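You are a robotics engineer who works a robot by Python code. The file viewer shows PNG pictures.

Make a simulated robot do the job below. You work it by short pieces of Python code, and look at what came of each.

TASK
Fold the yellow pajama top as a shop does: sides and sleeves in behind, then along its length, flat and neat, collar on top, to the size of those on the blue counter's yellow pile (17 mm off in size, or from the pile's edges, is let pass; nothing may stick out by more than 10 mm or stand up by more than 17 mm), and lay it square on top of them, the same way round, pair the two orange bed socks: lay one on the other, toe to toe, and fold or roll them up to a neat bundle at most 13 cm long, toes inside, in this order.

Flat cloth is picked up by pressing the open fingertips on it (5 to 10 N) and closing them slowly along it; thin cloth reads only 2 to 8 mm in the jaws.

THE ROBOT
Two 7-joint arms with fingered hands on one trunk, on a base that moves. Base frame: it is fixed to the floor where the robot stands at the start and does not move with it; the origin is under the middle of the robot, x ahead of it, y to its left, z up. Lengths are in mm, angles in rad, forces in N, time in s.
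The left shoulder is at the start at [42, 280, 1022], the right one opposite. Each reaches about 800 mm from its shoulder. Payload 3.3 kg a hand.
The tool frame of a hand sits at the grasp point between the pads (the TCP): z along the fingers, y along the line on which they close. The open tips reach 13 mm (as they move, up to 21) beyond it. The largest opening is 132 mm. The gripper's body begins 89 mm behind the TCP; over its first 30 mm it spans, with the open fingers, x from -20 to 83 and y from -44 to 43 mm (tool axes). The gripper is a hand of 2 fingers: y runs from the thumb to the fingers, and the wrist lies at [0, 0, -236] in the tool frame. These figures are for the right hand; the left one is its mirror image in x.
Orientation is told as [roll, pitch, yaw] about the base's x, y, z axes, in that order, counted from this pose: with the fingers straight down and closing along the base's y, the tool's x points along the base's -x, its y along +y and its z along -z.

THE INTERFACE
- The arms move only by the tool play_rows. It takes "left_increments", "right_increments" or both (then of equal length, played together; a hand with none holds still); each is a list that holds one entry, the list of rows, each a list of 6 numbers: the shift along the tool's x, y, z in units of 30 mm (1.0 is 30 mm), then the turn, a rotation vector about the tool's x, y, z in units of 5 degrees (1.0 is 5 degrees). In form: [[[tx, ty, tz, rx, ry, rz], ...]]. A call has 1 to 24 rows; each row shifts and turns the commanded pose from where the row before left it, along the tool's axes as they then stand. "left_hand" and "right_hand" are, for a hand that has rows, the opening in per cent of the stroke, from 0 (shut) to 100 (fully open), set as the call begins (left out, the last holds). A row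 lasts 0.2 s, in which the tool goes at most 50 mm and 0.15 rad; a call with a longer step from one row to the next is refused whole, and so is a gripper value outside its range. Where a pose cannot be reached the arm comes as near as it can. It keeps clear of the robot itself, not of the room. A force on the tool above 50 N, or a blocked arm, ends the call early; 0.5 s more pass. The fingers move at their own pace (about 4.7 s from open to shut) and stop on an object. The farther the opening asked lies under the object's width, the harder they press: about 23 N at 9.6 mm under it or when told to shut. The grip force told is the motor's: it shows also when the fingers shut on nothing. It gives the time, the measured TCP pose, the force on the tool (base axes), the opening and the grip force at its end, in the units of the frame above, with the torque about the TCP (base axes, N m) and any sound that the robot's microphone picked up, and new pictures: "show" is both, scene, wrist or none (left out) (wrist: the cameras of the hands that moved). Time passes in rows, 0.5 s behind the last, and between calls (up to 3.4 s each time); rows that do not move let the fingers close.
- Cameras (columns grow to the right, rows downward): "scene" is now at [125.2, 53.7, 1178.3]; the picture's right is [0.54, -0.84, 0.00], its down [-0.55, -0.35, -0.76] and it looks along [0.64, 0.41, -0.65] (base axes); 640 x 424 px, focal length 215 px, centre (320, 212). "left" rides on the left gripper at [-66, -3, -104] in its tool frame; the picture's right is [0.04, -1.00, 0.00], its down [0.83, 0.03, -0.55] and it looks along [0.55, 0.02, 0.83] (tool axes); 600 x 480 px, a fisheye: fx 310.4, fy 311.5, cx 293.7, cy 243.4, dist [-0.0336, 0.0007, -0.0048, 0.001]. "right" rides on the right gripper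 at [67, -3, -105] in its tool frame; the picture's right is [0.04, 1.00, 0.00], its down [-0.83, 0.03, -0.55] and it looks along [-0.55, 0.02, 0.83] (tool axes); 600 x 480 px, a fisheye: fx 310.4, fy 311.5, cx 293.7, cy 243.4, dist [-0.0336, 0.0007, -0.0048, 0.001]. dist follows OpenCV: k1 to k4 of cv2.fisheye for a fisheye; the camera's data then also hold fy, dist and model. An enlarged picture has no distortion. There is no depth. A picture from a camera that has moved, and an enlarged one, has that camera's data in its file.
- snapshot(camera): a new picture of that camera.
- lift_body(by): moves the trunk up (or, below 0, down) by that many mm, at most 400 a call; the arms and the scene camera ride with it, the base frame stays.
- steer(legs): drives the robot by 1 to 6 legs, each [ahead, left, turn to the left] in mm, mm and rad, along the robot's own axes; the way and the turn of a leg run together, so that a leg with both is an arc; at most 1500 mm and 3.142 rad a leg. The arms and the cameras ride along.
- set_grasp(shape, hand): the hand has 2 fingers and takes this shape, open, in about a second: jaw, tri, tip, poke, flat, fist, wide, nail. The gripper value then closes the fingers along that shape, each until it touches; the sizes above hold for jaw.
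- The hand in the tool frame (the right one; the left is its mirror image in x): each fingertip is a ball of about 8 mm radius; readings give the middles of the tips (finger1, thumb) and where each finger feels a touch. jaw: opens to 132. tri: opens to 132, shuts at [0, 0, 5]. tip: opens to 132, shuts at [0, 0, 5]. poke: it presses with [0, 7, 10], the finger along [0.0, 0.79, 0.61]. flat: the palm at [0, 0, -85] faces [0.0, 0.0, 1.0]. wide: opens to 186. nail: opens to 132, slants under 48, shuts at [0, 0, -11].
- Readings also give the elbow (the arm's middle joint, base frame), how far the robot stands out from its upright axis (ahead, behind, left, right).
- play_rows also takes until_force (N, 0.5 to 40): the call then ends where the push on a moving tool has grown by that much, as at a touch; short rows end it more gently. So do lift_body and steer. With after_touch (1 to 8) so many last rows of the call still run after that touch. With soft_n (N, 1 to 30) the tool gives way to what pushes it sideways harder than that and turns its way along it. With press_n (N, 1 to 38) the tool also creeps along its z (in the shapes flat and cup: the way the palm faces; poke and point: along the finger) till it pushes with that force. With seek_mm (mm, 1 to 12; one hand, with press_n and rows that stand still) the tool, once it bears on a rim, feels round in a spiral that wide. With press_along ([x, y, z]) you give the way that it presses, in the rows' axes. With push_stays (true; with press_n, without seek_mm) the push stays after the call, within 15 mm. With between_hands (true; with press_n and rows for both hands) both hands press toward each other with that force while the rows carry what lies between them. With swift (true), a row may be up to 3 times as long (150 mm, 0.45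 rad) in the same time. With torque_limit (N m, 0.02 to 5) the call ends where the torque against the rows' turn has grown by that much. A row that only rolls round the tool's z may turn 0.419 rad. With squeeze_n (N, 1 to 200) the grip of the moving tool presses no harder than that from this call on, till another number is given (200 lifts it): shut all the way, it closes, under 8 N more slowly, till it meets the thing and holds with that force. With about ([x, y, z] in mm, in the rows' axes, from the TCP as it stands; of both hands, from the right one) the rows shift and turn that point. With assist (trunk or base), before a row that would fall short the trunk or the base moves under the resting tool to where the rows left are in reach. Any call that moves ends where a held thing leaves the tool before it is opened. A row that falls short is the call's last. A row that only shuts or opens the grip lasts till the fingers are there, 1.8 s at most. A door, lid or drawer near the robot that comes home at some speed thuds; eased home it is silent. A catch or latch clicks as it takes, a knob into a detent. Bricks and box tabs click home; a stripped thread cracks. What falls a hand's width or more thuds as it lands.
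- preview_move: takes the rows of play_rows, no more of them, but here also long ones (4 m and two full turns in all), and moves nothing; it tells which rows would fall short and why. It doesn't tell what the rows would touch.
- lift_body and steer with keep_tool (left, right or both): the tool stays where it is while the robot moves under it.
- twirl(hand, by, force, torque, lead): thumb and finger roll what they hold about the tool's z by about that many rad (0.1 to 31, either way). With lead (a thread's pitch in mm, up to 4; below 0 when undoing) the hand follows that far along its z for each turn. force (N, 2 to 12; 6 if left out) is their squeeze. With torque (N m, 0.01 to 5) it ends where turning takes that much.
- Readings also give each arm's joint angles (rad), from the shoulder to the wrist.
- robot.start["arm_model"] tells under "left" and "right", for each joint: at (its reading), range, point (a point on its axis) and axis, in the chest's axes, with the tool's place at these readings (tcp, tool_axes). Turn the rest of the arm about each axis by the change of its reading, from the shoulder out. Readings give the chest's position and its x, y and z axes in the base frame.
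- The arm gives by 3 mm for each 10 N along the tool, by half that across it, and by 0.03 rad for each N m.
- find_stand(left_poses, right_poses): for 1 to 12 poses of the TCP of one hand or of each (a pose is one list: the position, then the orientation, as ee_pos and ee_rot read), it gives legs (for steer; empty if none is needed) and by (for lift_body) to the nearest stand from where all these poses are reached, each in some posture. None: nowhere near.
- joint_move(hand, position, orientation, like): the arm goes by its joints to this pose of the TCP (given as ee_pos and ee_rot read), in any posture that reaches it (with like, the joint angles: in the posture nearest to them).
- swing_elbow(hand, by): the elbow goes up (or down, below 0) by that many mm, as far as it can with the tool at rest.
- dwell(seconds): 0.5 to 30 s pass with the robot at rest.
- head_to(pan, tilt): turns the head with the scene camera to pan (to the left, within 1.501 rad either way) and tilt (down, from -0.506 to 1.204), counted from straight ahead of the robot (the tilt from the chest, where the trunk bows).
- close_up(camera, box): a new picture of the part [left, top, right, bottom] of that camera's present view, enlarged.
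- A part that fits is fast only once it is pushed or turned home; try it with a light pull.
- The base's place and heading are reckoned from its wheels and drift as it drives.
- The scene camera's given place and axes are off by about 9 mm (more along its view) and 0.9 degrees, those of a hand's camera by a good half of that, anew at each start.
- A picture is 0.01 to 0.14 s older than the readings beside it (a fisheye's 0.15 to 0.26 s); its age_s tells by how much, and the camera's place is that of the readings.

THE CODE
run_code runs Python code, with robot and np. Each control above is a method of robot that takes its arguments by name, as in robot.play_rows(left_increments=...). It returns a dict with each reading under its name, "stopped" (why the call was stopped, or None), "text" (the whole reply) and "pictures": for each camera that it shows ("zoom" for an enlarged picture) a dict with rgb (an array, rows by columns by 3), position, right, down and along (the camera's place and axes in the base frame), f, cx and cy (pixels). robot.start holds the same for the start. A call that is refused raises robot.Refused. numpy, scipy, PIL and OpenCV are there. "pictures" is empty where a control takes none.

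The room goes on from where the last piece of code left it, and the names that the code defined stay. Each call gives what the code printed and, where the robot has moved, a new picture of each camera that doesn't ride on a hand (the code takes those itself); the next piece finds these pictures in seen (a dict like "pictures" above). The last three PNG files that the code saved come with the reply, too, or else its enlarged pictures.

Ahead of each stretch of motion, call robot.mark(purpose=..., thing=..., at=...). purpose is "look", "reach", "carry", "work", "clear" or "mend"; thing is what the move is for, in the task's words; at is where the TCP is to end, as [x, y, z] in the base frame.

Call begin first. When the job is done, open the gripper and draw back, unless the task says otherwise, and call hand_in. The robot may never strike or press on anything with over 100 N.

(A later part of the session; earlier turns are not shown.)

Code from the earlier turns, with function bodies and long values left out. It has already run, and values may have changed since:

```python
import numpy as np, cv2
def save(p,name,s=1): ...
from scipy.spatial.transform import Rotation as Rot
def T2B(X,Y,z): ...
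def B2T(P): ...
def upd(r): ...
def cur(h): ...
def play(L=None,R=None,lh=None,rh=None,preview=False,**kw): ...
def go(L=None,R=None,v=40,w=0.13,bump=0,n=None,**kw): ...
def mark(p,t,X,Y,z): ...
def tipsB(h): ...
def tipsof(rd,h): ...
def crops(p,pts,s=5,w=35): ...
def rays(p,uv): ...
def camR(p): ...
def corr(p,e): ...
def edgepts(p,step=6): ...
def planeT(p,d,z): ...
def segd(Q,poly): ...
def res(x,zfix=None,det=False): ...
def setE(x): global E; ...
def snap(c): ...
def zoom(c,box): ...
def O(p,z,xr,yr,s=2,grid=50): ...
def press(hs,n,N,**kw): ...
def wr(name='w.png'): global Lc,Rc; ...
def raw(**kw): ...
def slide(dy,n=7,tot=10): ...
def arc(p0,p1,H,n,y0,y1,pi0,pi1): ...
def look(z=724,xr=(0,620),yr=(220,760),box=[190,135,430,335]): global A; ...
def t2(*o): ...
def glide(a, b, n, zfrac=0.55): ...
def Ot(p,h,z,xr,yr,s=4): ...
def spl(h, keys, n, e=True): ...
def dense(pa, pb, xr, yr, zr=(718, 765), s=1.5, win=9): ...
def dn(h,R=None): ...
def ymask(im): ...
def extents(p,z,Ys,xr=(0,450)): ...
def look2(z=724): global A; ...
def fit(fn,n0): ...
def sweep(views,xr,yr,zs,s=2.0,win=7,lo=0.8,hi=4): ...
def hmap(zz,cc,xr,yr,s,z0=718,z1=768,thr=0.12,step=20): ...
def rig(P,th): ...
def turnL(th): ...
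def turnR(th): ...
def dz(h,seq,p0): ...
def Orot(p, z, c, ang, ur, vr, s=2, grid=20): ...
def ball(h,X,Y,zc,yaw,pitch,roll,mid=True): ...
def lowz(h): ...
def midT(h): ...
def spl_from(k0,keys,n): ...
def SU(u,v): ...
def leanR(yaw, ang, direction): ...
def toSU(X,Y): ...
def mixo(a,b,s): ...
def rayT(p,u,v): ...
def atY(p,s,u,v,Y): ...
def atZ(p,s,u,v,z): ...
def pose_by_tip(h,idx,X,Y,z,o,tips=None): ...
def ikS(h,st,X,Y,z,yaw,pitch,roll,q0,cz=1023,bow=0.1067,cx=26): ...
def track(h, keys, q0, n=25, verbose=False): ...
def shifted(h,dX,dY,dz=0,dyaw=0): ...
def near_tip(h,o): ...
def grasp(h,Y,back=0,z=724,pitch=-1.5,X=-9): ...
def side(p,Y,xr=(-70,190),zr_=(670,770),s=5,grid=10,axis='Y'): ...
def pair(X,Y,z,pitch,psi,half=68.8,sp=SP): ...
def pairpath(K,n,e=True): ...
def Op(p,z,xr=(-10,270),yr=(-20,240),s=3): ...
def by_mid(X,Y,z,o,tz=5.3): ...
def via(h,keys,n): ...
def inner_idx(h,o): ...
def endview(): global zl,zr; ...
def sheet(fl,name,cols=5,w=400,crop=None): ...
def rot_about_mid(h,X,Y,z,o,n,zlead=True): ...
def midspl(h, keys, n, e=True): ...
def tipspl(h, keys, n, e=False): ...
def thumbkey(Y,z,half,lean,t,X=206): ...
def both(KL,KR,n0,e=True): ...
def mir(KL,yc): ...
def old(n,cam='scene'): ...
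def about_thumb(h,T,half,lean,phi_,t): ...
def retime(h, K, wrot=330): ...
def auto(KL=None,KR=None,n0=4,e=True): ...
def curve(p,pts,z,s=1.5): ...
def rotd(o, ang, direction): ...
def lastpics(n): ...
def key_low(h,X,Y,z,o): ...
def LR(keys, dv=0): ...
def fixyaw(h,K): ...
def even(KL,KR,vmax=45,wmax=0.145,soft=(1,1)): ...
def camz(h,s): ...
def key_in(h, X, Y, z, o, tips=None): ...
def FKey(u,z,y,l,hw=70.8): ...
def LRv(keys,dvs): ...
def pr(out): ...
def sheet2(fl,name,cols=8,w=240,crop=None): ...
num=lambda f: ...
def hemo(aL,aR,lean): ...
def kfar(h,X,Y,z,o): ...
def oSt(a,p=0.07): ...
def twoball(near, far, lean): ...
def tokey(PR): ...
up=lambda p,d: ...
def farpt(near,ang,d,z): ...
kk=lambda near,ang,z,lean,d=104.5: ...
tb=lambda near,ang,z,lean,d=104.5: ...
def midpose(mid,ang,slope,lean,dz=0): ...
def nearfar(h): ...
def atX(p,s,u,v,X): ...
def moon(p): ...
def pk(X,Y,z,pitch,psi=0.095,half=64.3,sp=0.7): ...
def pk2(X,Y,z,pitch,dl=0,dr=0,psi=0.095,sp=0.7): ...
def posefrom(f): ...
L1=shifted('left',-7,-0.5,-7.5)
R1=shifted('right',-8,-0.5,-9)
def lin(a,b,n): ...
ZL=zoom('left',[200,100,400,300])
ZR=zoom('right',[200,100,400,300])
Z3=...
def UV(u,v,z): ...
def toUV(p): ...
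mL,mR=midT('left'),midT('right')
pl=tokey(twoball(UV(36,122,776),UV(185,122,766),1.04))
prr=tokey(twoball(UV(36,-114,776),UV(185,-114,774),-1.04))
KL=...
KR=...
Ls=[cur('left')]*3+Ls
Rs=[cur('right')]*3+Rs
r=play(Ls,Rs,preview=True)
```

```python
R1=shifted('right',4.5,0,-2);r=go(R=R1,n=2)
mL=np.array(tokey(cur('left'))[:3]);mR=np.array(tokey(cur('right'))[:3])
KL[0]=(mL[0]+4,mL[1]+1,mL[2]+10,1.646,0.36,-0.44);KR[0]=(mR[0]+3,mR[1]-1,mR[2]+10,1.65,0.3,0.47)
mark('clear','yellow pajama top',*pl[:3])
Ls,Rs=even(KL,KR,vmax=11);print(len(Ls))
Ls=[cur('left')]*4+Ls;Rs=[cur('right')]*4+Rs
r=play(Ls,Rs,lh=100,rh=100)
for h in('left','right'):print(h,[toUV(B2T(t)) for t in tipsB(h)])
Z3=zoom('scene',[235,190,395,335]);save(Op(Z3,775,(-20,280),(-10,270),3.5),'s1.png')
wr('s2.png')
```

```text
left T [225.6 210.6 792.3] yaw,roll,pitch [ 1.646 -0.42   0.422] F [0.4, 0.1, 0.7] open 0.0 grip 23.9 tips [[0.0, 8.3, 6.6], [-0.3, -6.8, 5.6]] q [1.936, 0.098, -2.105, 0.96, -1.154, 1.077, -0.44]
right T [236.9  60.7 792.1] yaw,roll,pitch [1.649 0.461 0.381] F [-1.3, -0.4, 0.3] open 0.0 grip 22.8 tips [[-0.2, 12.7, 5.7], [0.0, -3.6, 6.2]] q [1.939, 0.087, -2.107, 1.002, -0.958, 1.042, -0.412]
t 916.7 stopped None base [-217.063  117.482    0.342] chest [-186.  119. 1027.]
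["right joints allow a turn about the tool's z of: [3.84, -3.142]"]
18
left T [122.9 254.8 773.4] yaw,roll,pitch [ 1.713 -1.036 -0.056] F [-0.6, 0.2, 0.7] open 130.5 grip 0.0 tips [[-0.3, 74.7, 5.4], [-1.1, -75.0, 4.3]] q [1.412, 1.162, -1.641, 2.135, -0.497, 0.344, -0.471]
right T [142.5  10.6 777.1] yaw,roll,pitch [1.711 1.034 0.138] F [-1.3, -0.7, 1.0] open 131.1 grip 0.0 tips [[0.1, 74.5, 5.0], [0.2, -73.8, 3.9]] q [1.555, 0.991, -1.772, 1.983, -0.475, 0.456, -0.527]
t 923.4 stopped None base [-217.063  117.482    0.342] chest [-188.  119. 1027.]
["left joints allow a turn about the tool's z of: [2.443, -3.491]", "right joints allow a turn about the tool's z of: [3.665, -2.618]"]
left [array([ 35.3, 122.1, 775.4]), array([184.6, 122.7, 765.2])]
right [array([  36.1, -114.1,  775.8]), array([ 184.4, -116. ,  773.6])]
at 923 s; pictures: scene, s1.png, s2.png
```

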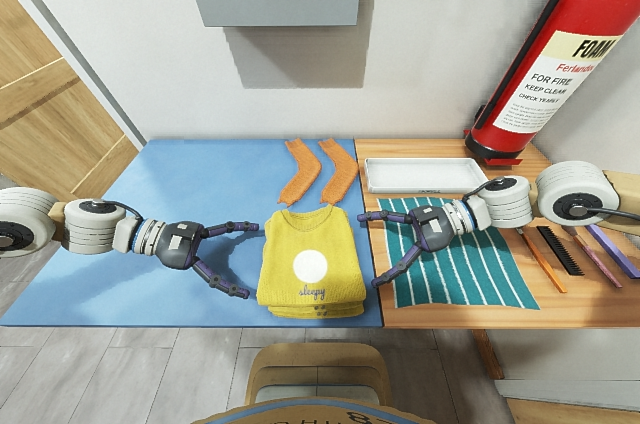

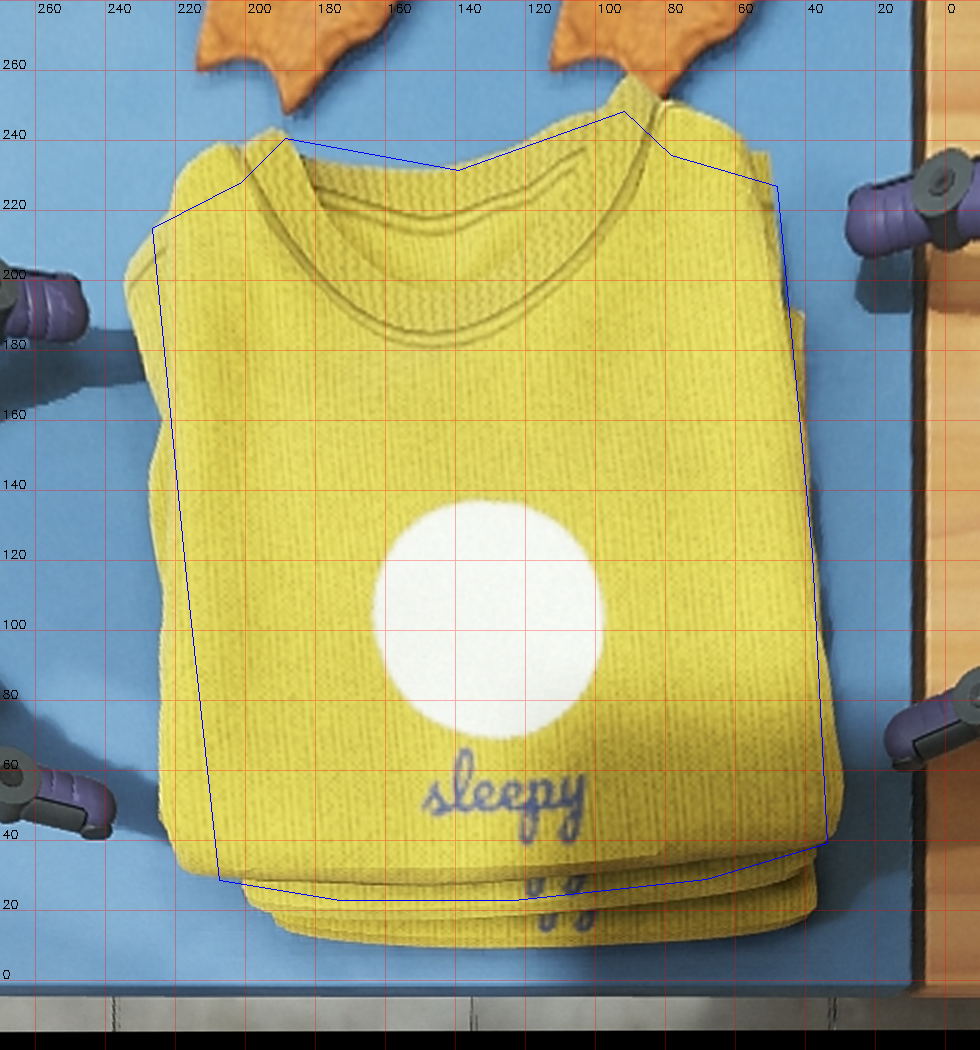

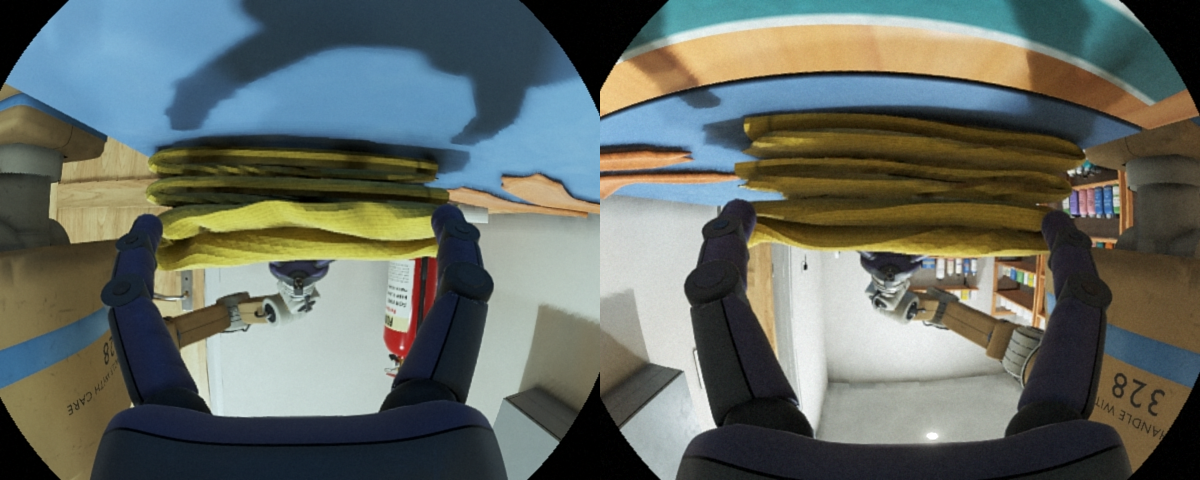

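```python
ZL=zoom('left',[120,120,490,300]);ZR=zoom('right',[110,90,500,280]);save(ZL,'s1.png',2.4);save(ZR,'s2.png',2.4)
print(toUV(B2T(np.array(ZL['position']))),toUV(B2T(np.array(ZR['position']))))
def side(p,v,ur=(-20,250),zr=(710,820),s=5):
    uu,zz=np.meshgrid(np.arange(ur[0],ur[1],1/s),np.arange(zr[1],zr[0],-1/s))
    a=0.078;X=23+uu*np.cos(a)-v*np.sin(a);Y=120.4+uu*np.sin(a)+v*np.cos(a)
    o=T2B(0,0,0);ex=T2B(1,0,0)-o;ey=T2B(0,1,0)-o
    P=o+X[...,None]*ex+Y[...,None]*ey+zz[...,None]*np.array([0,0,1.]);d=P-np.array(p['position'])
    x,y,w=d@np.array(p['right']),d@np.array(p['down']),d@np.array(p['along'])
    im=cv2.remap(p['rgb'],(p['cx']+p['f']*x/w).astype(np.float32),(p['cy']+p['f']*y/w).astype(np.float32),cv2.INTER_LINEAR)
    im=np.clip(255*(im/255.)**0.65,0,255).astype(np.uint8).copy()
    for u in range(ur[0],ur[1],20):cv2.line(im,((u-ur[0])*s,0),((u-ur[0])*s,im.shape[0]),(255,80,80),1);cv2.putText(im,str(u),((u-ur[0])*s+2,12),0,0.45,(0,0,0),1)
    for z in range(zr[0],zr[1],10):cv2.line(im,(0,(zr[1]-z)*s),(im.shape[1],(zr[1]-z)*s),(255,80,80),1);cv2.putText(im,str(z),(2,(zr[1]-z)*s-2),0,0.45,(0,0,0),1)
    return im
save(np.vstack([side(ZL,92),side(ZR,-85)]),'s3.png')
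```

```text
[114.6 262.4 772.1] [ 117.3 -244.3  777.9]
at 923 s; pictures: s1.png, s2.png, s3.png
```

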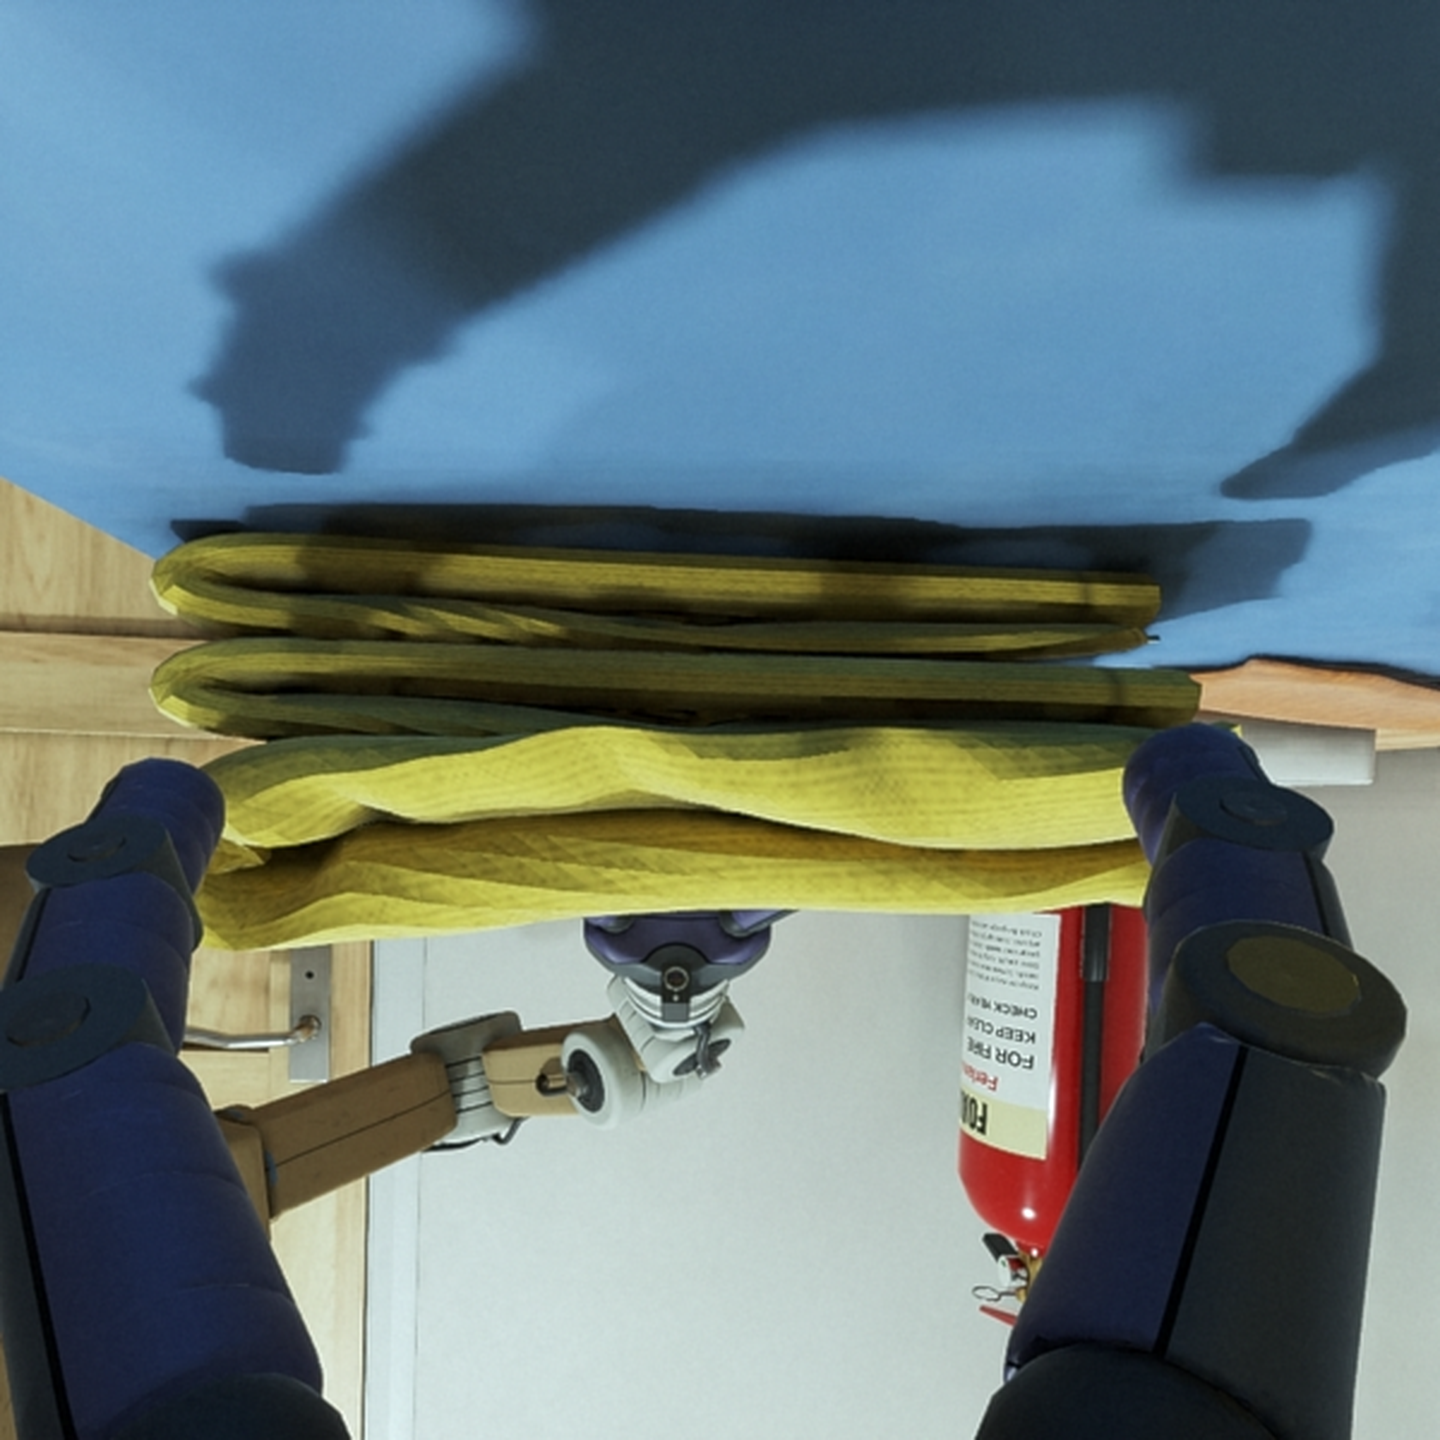

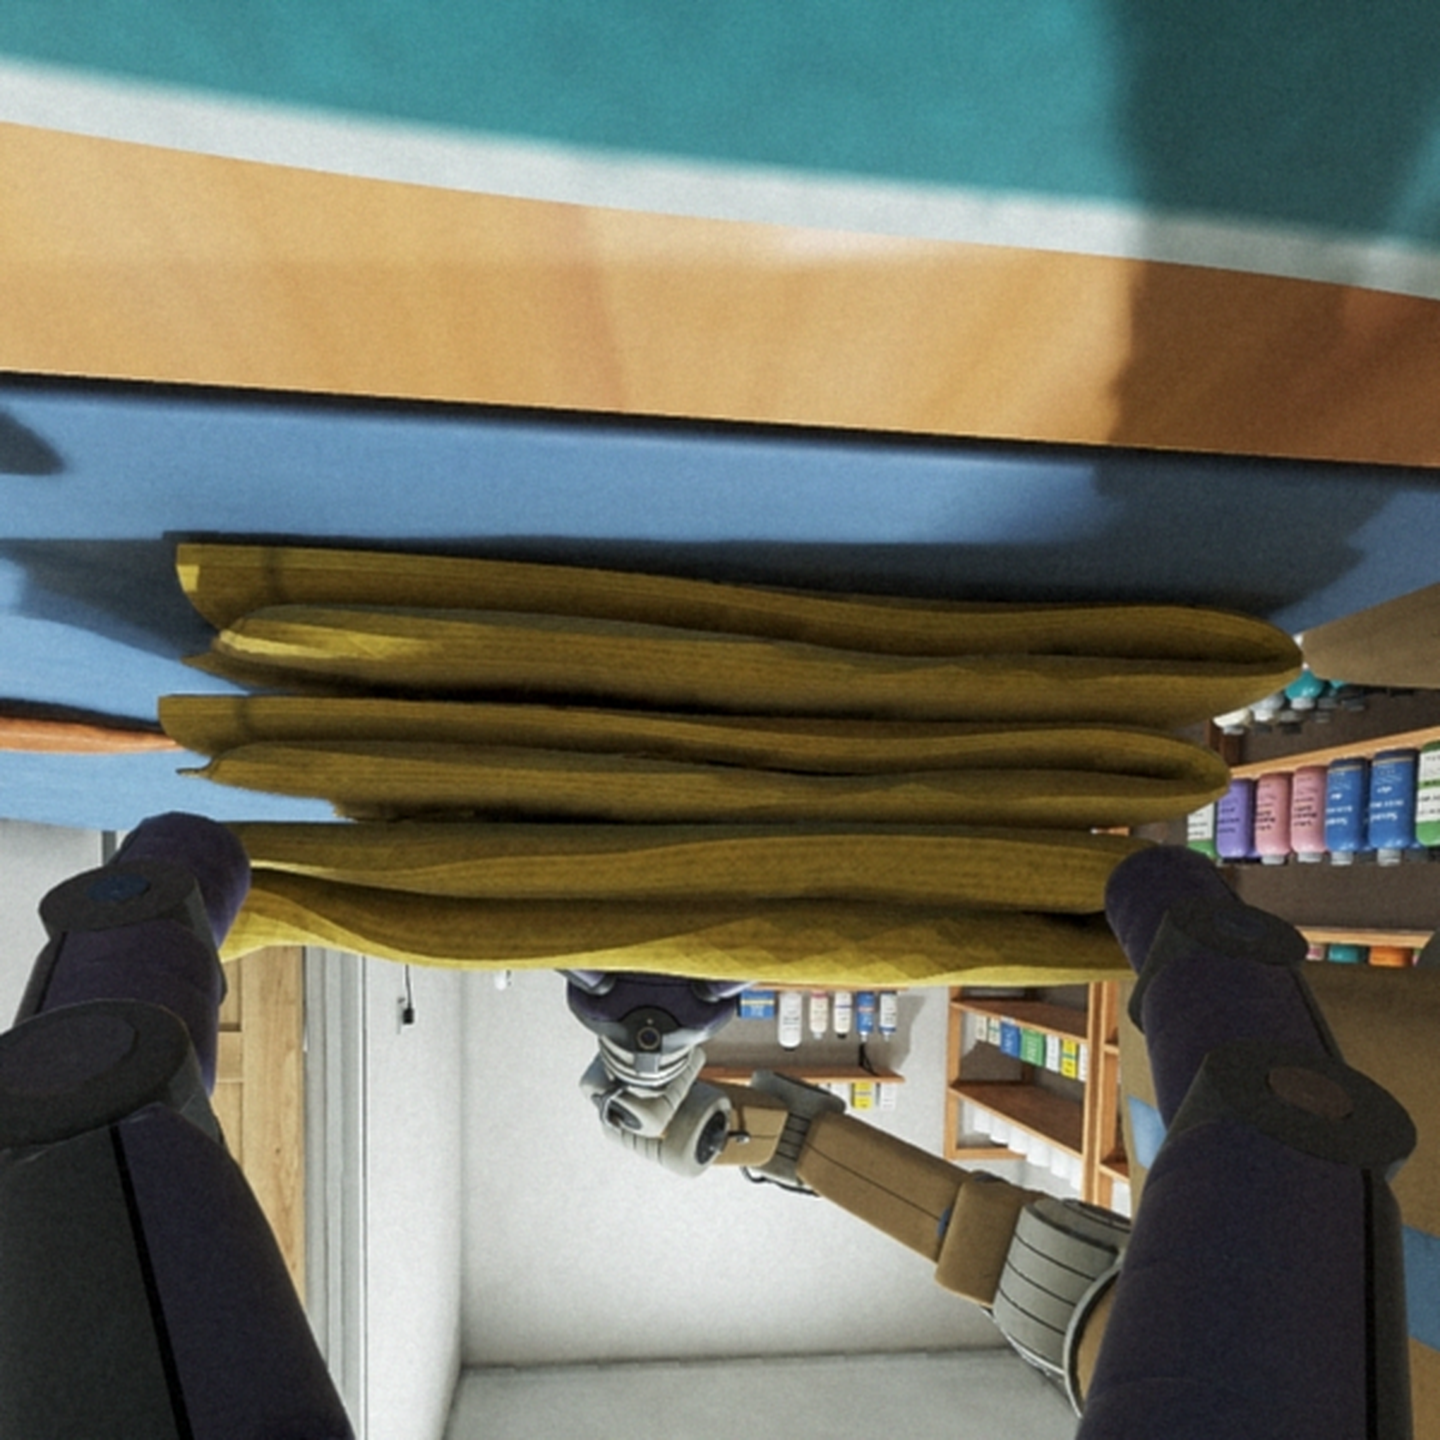

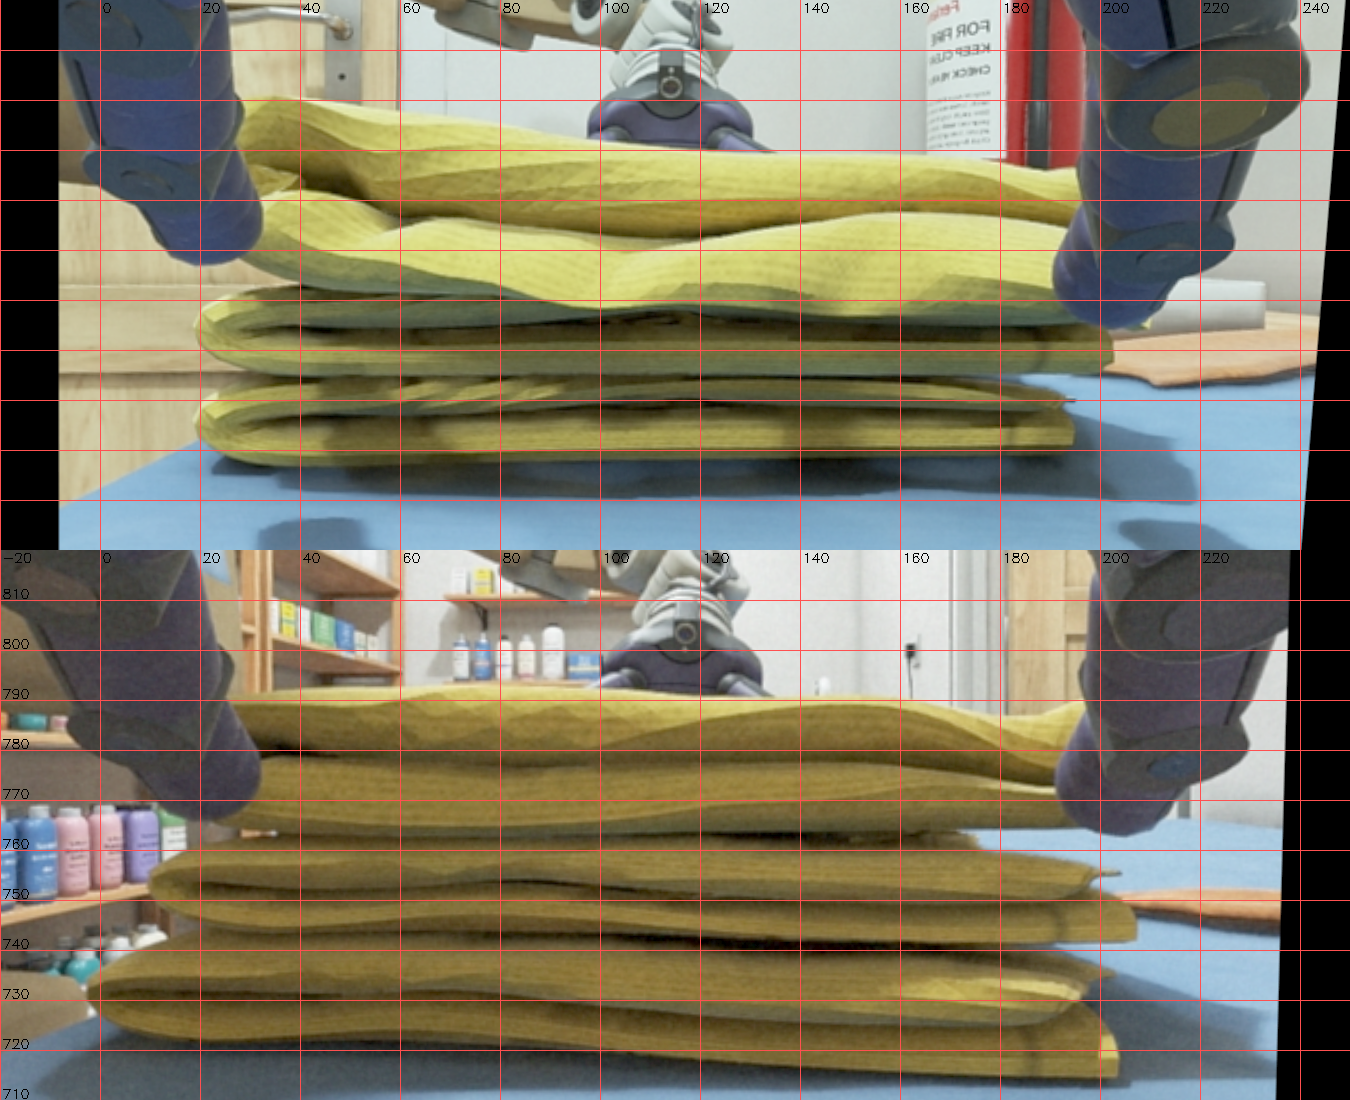

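```python
def kside(n,f,lean):return tokey(twoball(UV(*n),UV(*f),lean))
KL=[kside((35,110,784),(184,110,763.5),1.04),kside((35,102,785),(184,102,766),1.04),kside((35,96,785),(184,95,772),1.04),kside((35,87,785),(184,84,773),1.04)]
KR=[kside((36,-106,779),(184,-110,775),-1.04),kside((36,-101,780),(184,-106,775),-1.04),kside((36,-98,780),(184,-103,775),-1.04),kside((36,-94,780),(184,-100,775),-1.04)]
mark('work','yellow pajama top',*KL[-1][:3])
Ls,Rs=even(KL,KR,vmax=6);print(len(Ls))
r=play(Ls,Rs)
for h in('left','right'):print(h,[toUV(B2T(t)) for t in tipsB(h)])
Z3=zoom('scene',[235,190,395,335]);save(Op(Z3,775,(-20,280),(-10,270),3.5),'s1.png')
ZL=zoom('left',[100,120,510,300]);ZR=zoom('right',[100,90,510,280]);save(np.vstack([side(ZL,85),side(ZR,-85)]),'s3.png')
```

```text
8
left T [125.6 218.9 781. ] yaw,roll,pitch [ 1.694 -1.037 -0.027] F [-0.3, 0.8, 0.9] open 130.5 grip 0.1 tips [[-0.3, 74.7, 5.4], [-1.1, -75.0, 4.3]] q [1.422, 1.054, -1.613, 2.147, -0.504, 0.264, -0.38]
right T [140.3  27.6 780.3] yaw,roll,pitch [1.655 1.04  0.101] F [-1.5, -0.5, 0.9] open 131.1 grip 0.0 tips [[0.1, 74.5, 5.0], [0.2, -73.8, 3.9]] q [1.571, 0.965, -1.794, 2.026, -0.426, 0.384, -0.457]
t 925.2 stopped None base [-217.063  117.482    0.342] chest [-187.  119. 1026.]
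["left joints allow a turn about the tool's z of: [2.618, -3.316]", "right joints allow a turn about the tool's z of: [3.491, -2.618]"]
left [array([ 35.2,  86.8, 783.9]), array([184.5,  85.9, 771.9])]
right [array([ 35.4, -94.8, 779.8]), array([ 183.5, -101. ,  776.1])]
at 925 s; pictures: scene, s1.png, s3.png
```

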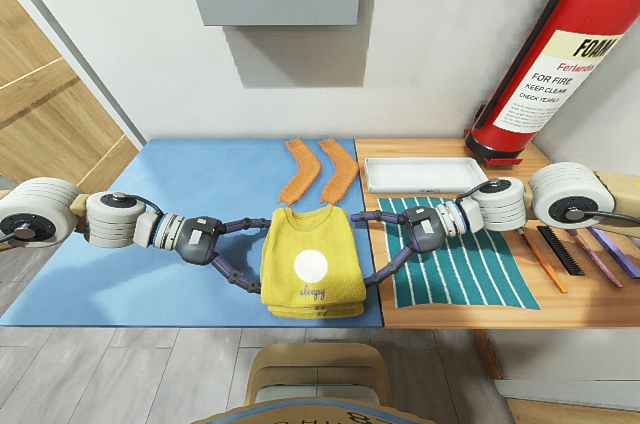

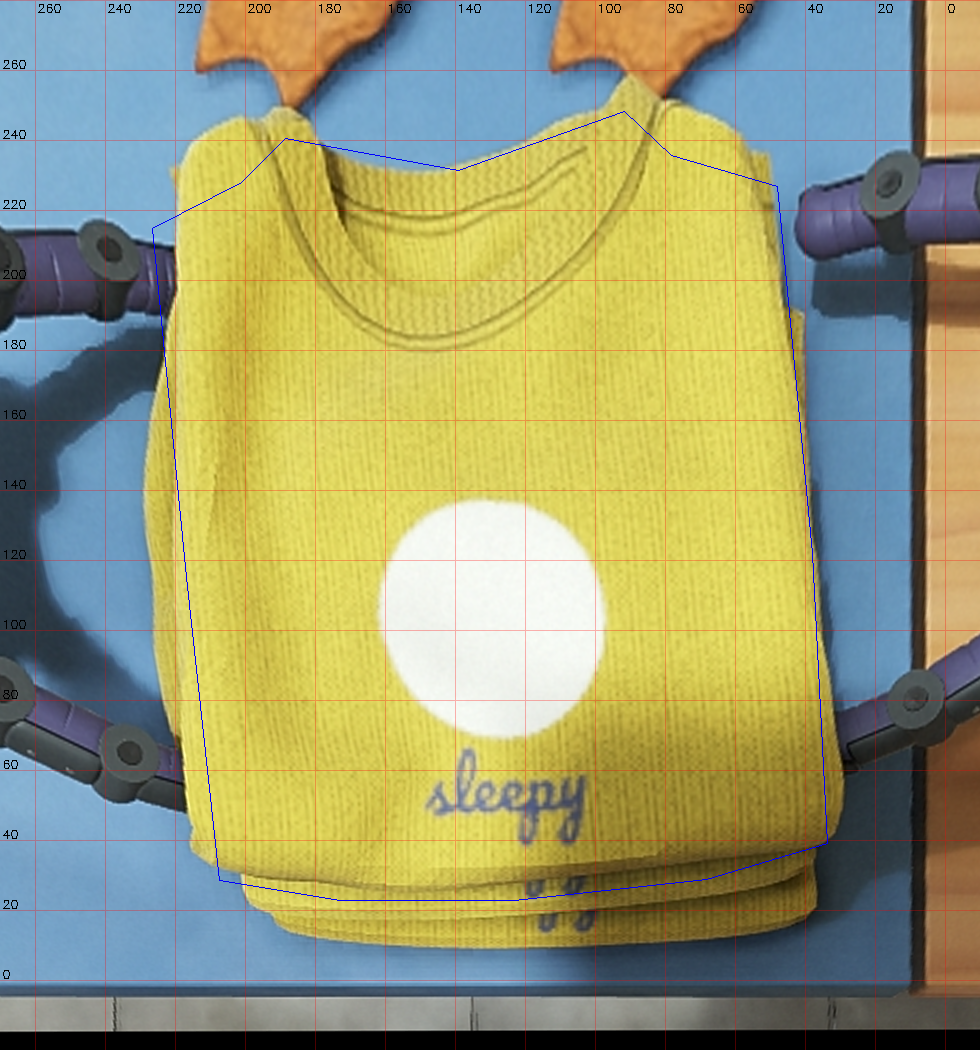

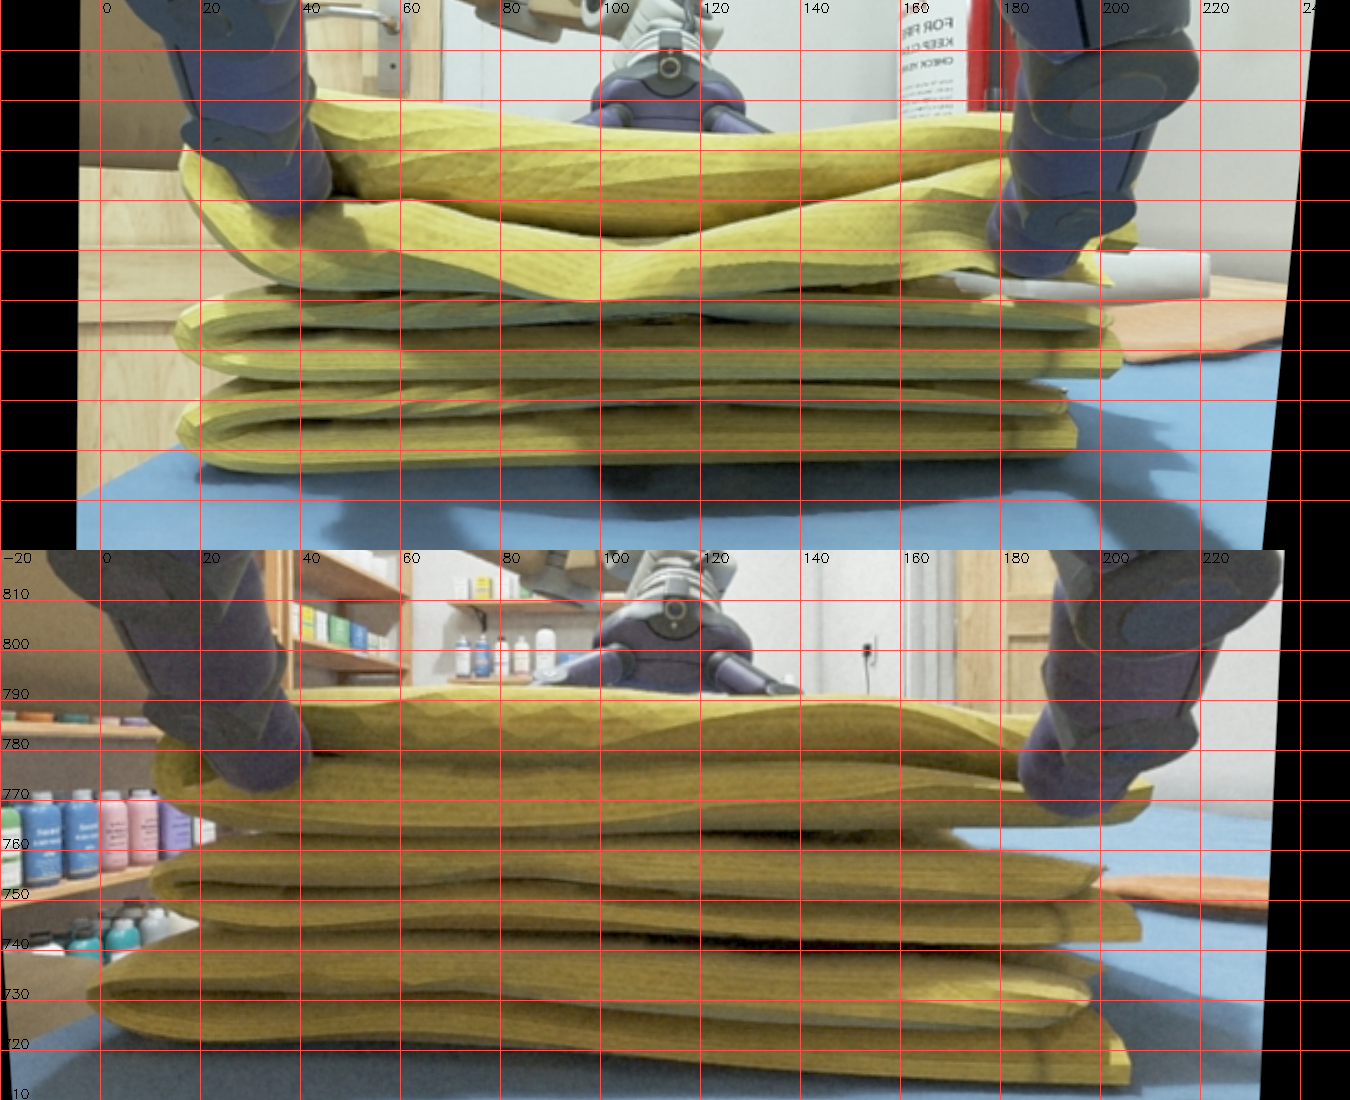

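```python
KL=[kside((35,102,784),(184,100,771),1.04),kside((33,116,783),(182,116,768),1.04),kside((0,121,778),(149,121,765),1.04),kside((-32,117,776),(117,117,763),1.04)]
KR=[kside((36,-102,780),(184,-106,775),-1.04),kside((36,-110,780),(184,-112,775),-1.04),kside((36,-111,780),(184,-113,775),-1.04),kside((36,-112,780),(184,-114,775),-1.04)]
Ls,Rs=even(KL,KR,vmax=14);print(len(Ls))
r=play(Ls,Rs)
for h in('left','right'):print(h,[toUV(B2T(t)) for t in tipsB(h)])
Z3=zoom('scene',[235,190,395,335]);save(Op(Z3,775,(-20,280),(-10,270),3.5),'s1.png')
ZL=zoom('left',[180,100,590,330]);ZR=zoom('right',[100,90,510,280]);save(np.vstack([side(ZL,90),side(ZR,-85)]),'s3.png')
```

```text
9
left T [ 56.4 244.8 772. ] yaw,roll,pitch [ 1.72  -1.038 -0.042] F [-0.4, 0.1, 0.8] open 130.5 grip 0.0 tips [[-0.3, 74.7, 5.4], [-1.1, -75.0, 4.3]] q [1.37, 1.269, -1.693, 2.384, -0.445, 0.185, -0.457]
right T [142.   12.4 780.6] yaw,roll,pitch [1.696 1.037 0.144] F [-1.6, -0.7, 1.1] open 131.1 grip 0.0 tips [[0.1, 74.5, 5.0], [0.2, -73.8, 3.9]] q [1.585, 0.991, -1.796, 1.993, -0.454, 0.457, -0.487]
t 927.6 stopped None base [-217.063  117.482    0.342] chest [-188.  119. 1025.]
["left joints allow a turn about the tool's z of: [2.443, -3.316]", "right joints allow a turn about the tool's z of: [3.491, -2.618]"]
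left [array([-31.7, 117.1, 775.4]), array([117.5, 118.1, 762.4])]
right [array([  35.7, -111.6,  780.7]), array([ 183.9, -114.8,  775.8])]
at 928 s; pictures: scene, s1.png, s3.png
```

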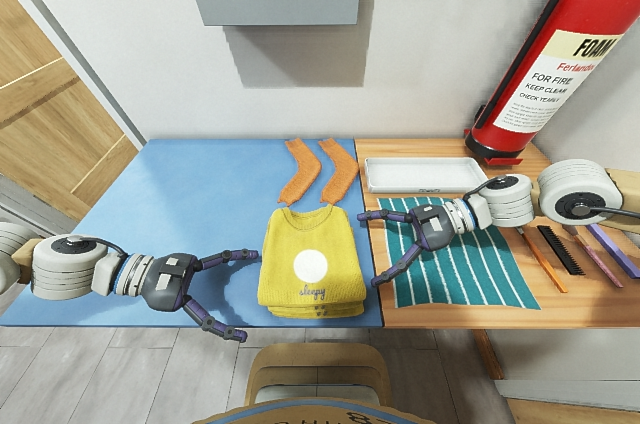

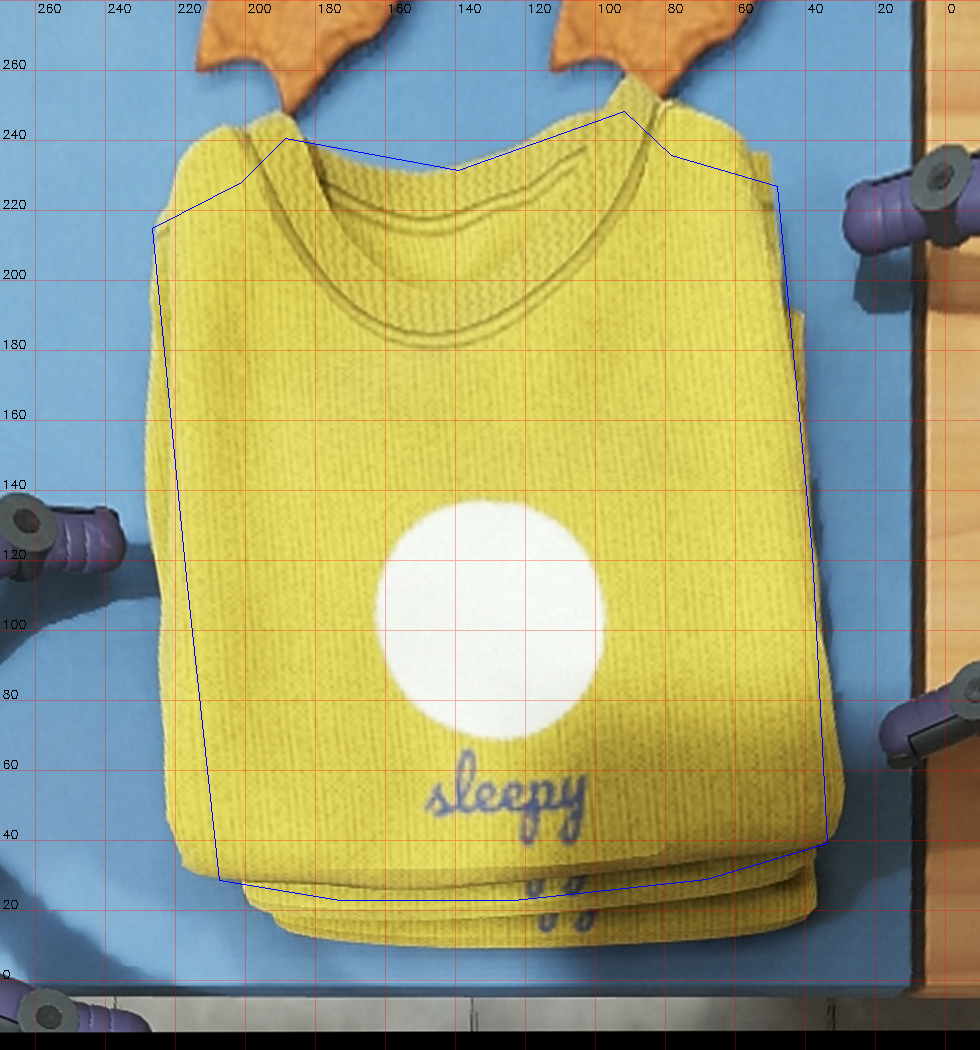

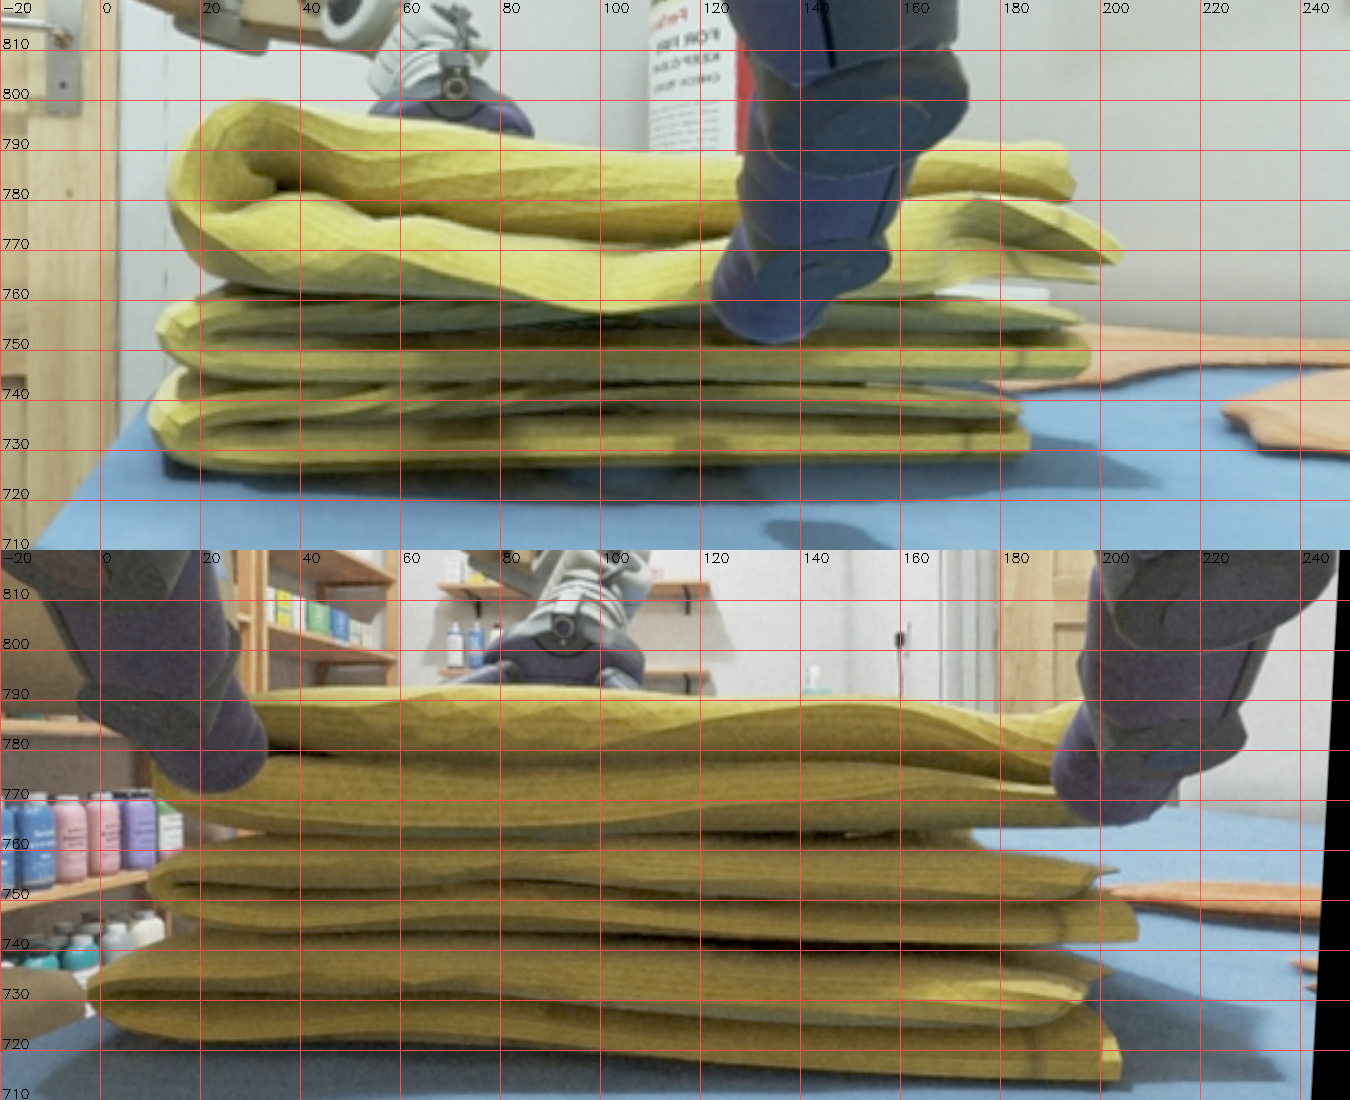

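```python
KL=[kside((-35,108,775),(114,108,761.5),1.04),kside((-35,101,778),(114,101,765),1.04),kside((-35,94,784),(114,94,771.5),1.04),kside((-35,80,785),(114,80,772.5),1.04)]
Ls,_=even(KL,None,vmax=7);print(len(Ls))
r=play(Ls,None)
print([toUV(B2T(t)) for t in tipsB('left')])
Z3=zoom('scene',[235,190,395,335]);save(Op(Z3,775,(-20,280),(-10,270),3.5),'s1.png')
ZL=zoom('left',[180,100,590,330]);save(side(ZL,88),'s3.png')
```

```text
7
left T [ 56.2 207.7 781.6] yaw,roll,pitch [ 1.718 -1.038 -0.04 ] F [-1.0, 0.9, 0.6] open 130.5 grip 0.0 tips [[-0.3, 74.7, 5.4], [-1.1, -75.0, 4.3]] q [1.377, 1.14, -1.662, 2.423, -0.447, 0.051, -0.351]
right T [141.7  12.3 780.6] yaw,roll,pitch [1.692 1.038 0.14 ] F [-1.7, -0.6, 0.9] open 131.1 grip 0.2 tips [[0.1, 74.5, 5.0], [0.2, -73.8, 3.9]] q [1.585, 0.991, -1.796, 1.995, -0.454, 0.457, -0.487]
t 929.4 stopped None base [-217.063  117.482    0.342] chest [-188.  119. 1025.]
["left joints allow a turn about the tool's z of: [2.618, -3.316]"]
[array([-34.8,  80.2, 785.1]), array([114.4,  81.1, 772. ])]
at 929 s; pictures: scene, s1.png, s3.png
```

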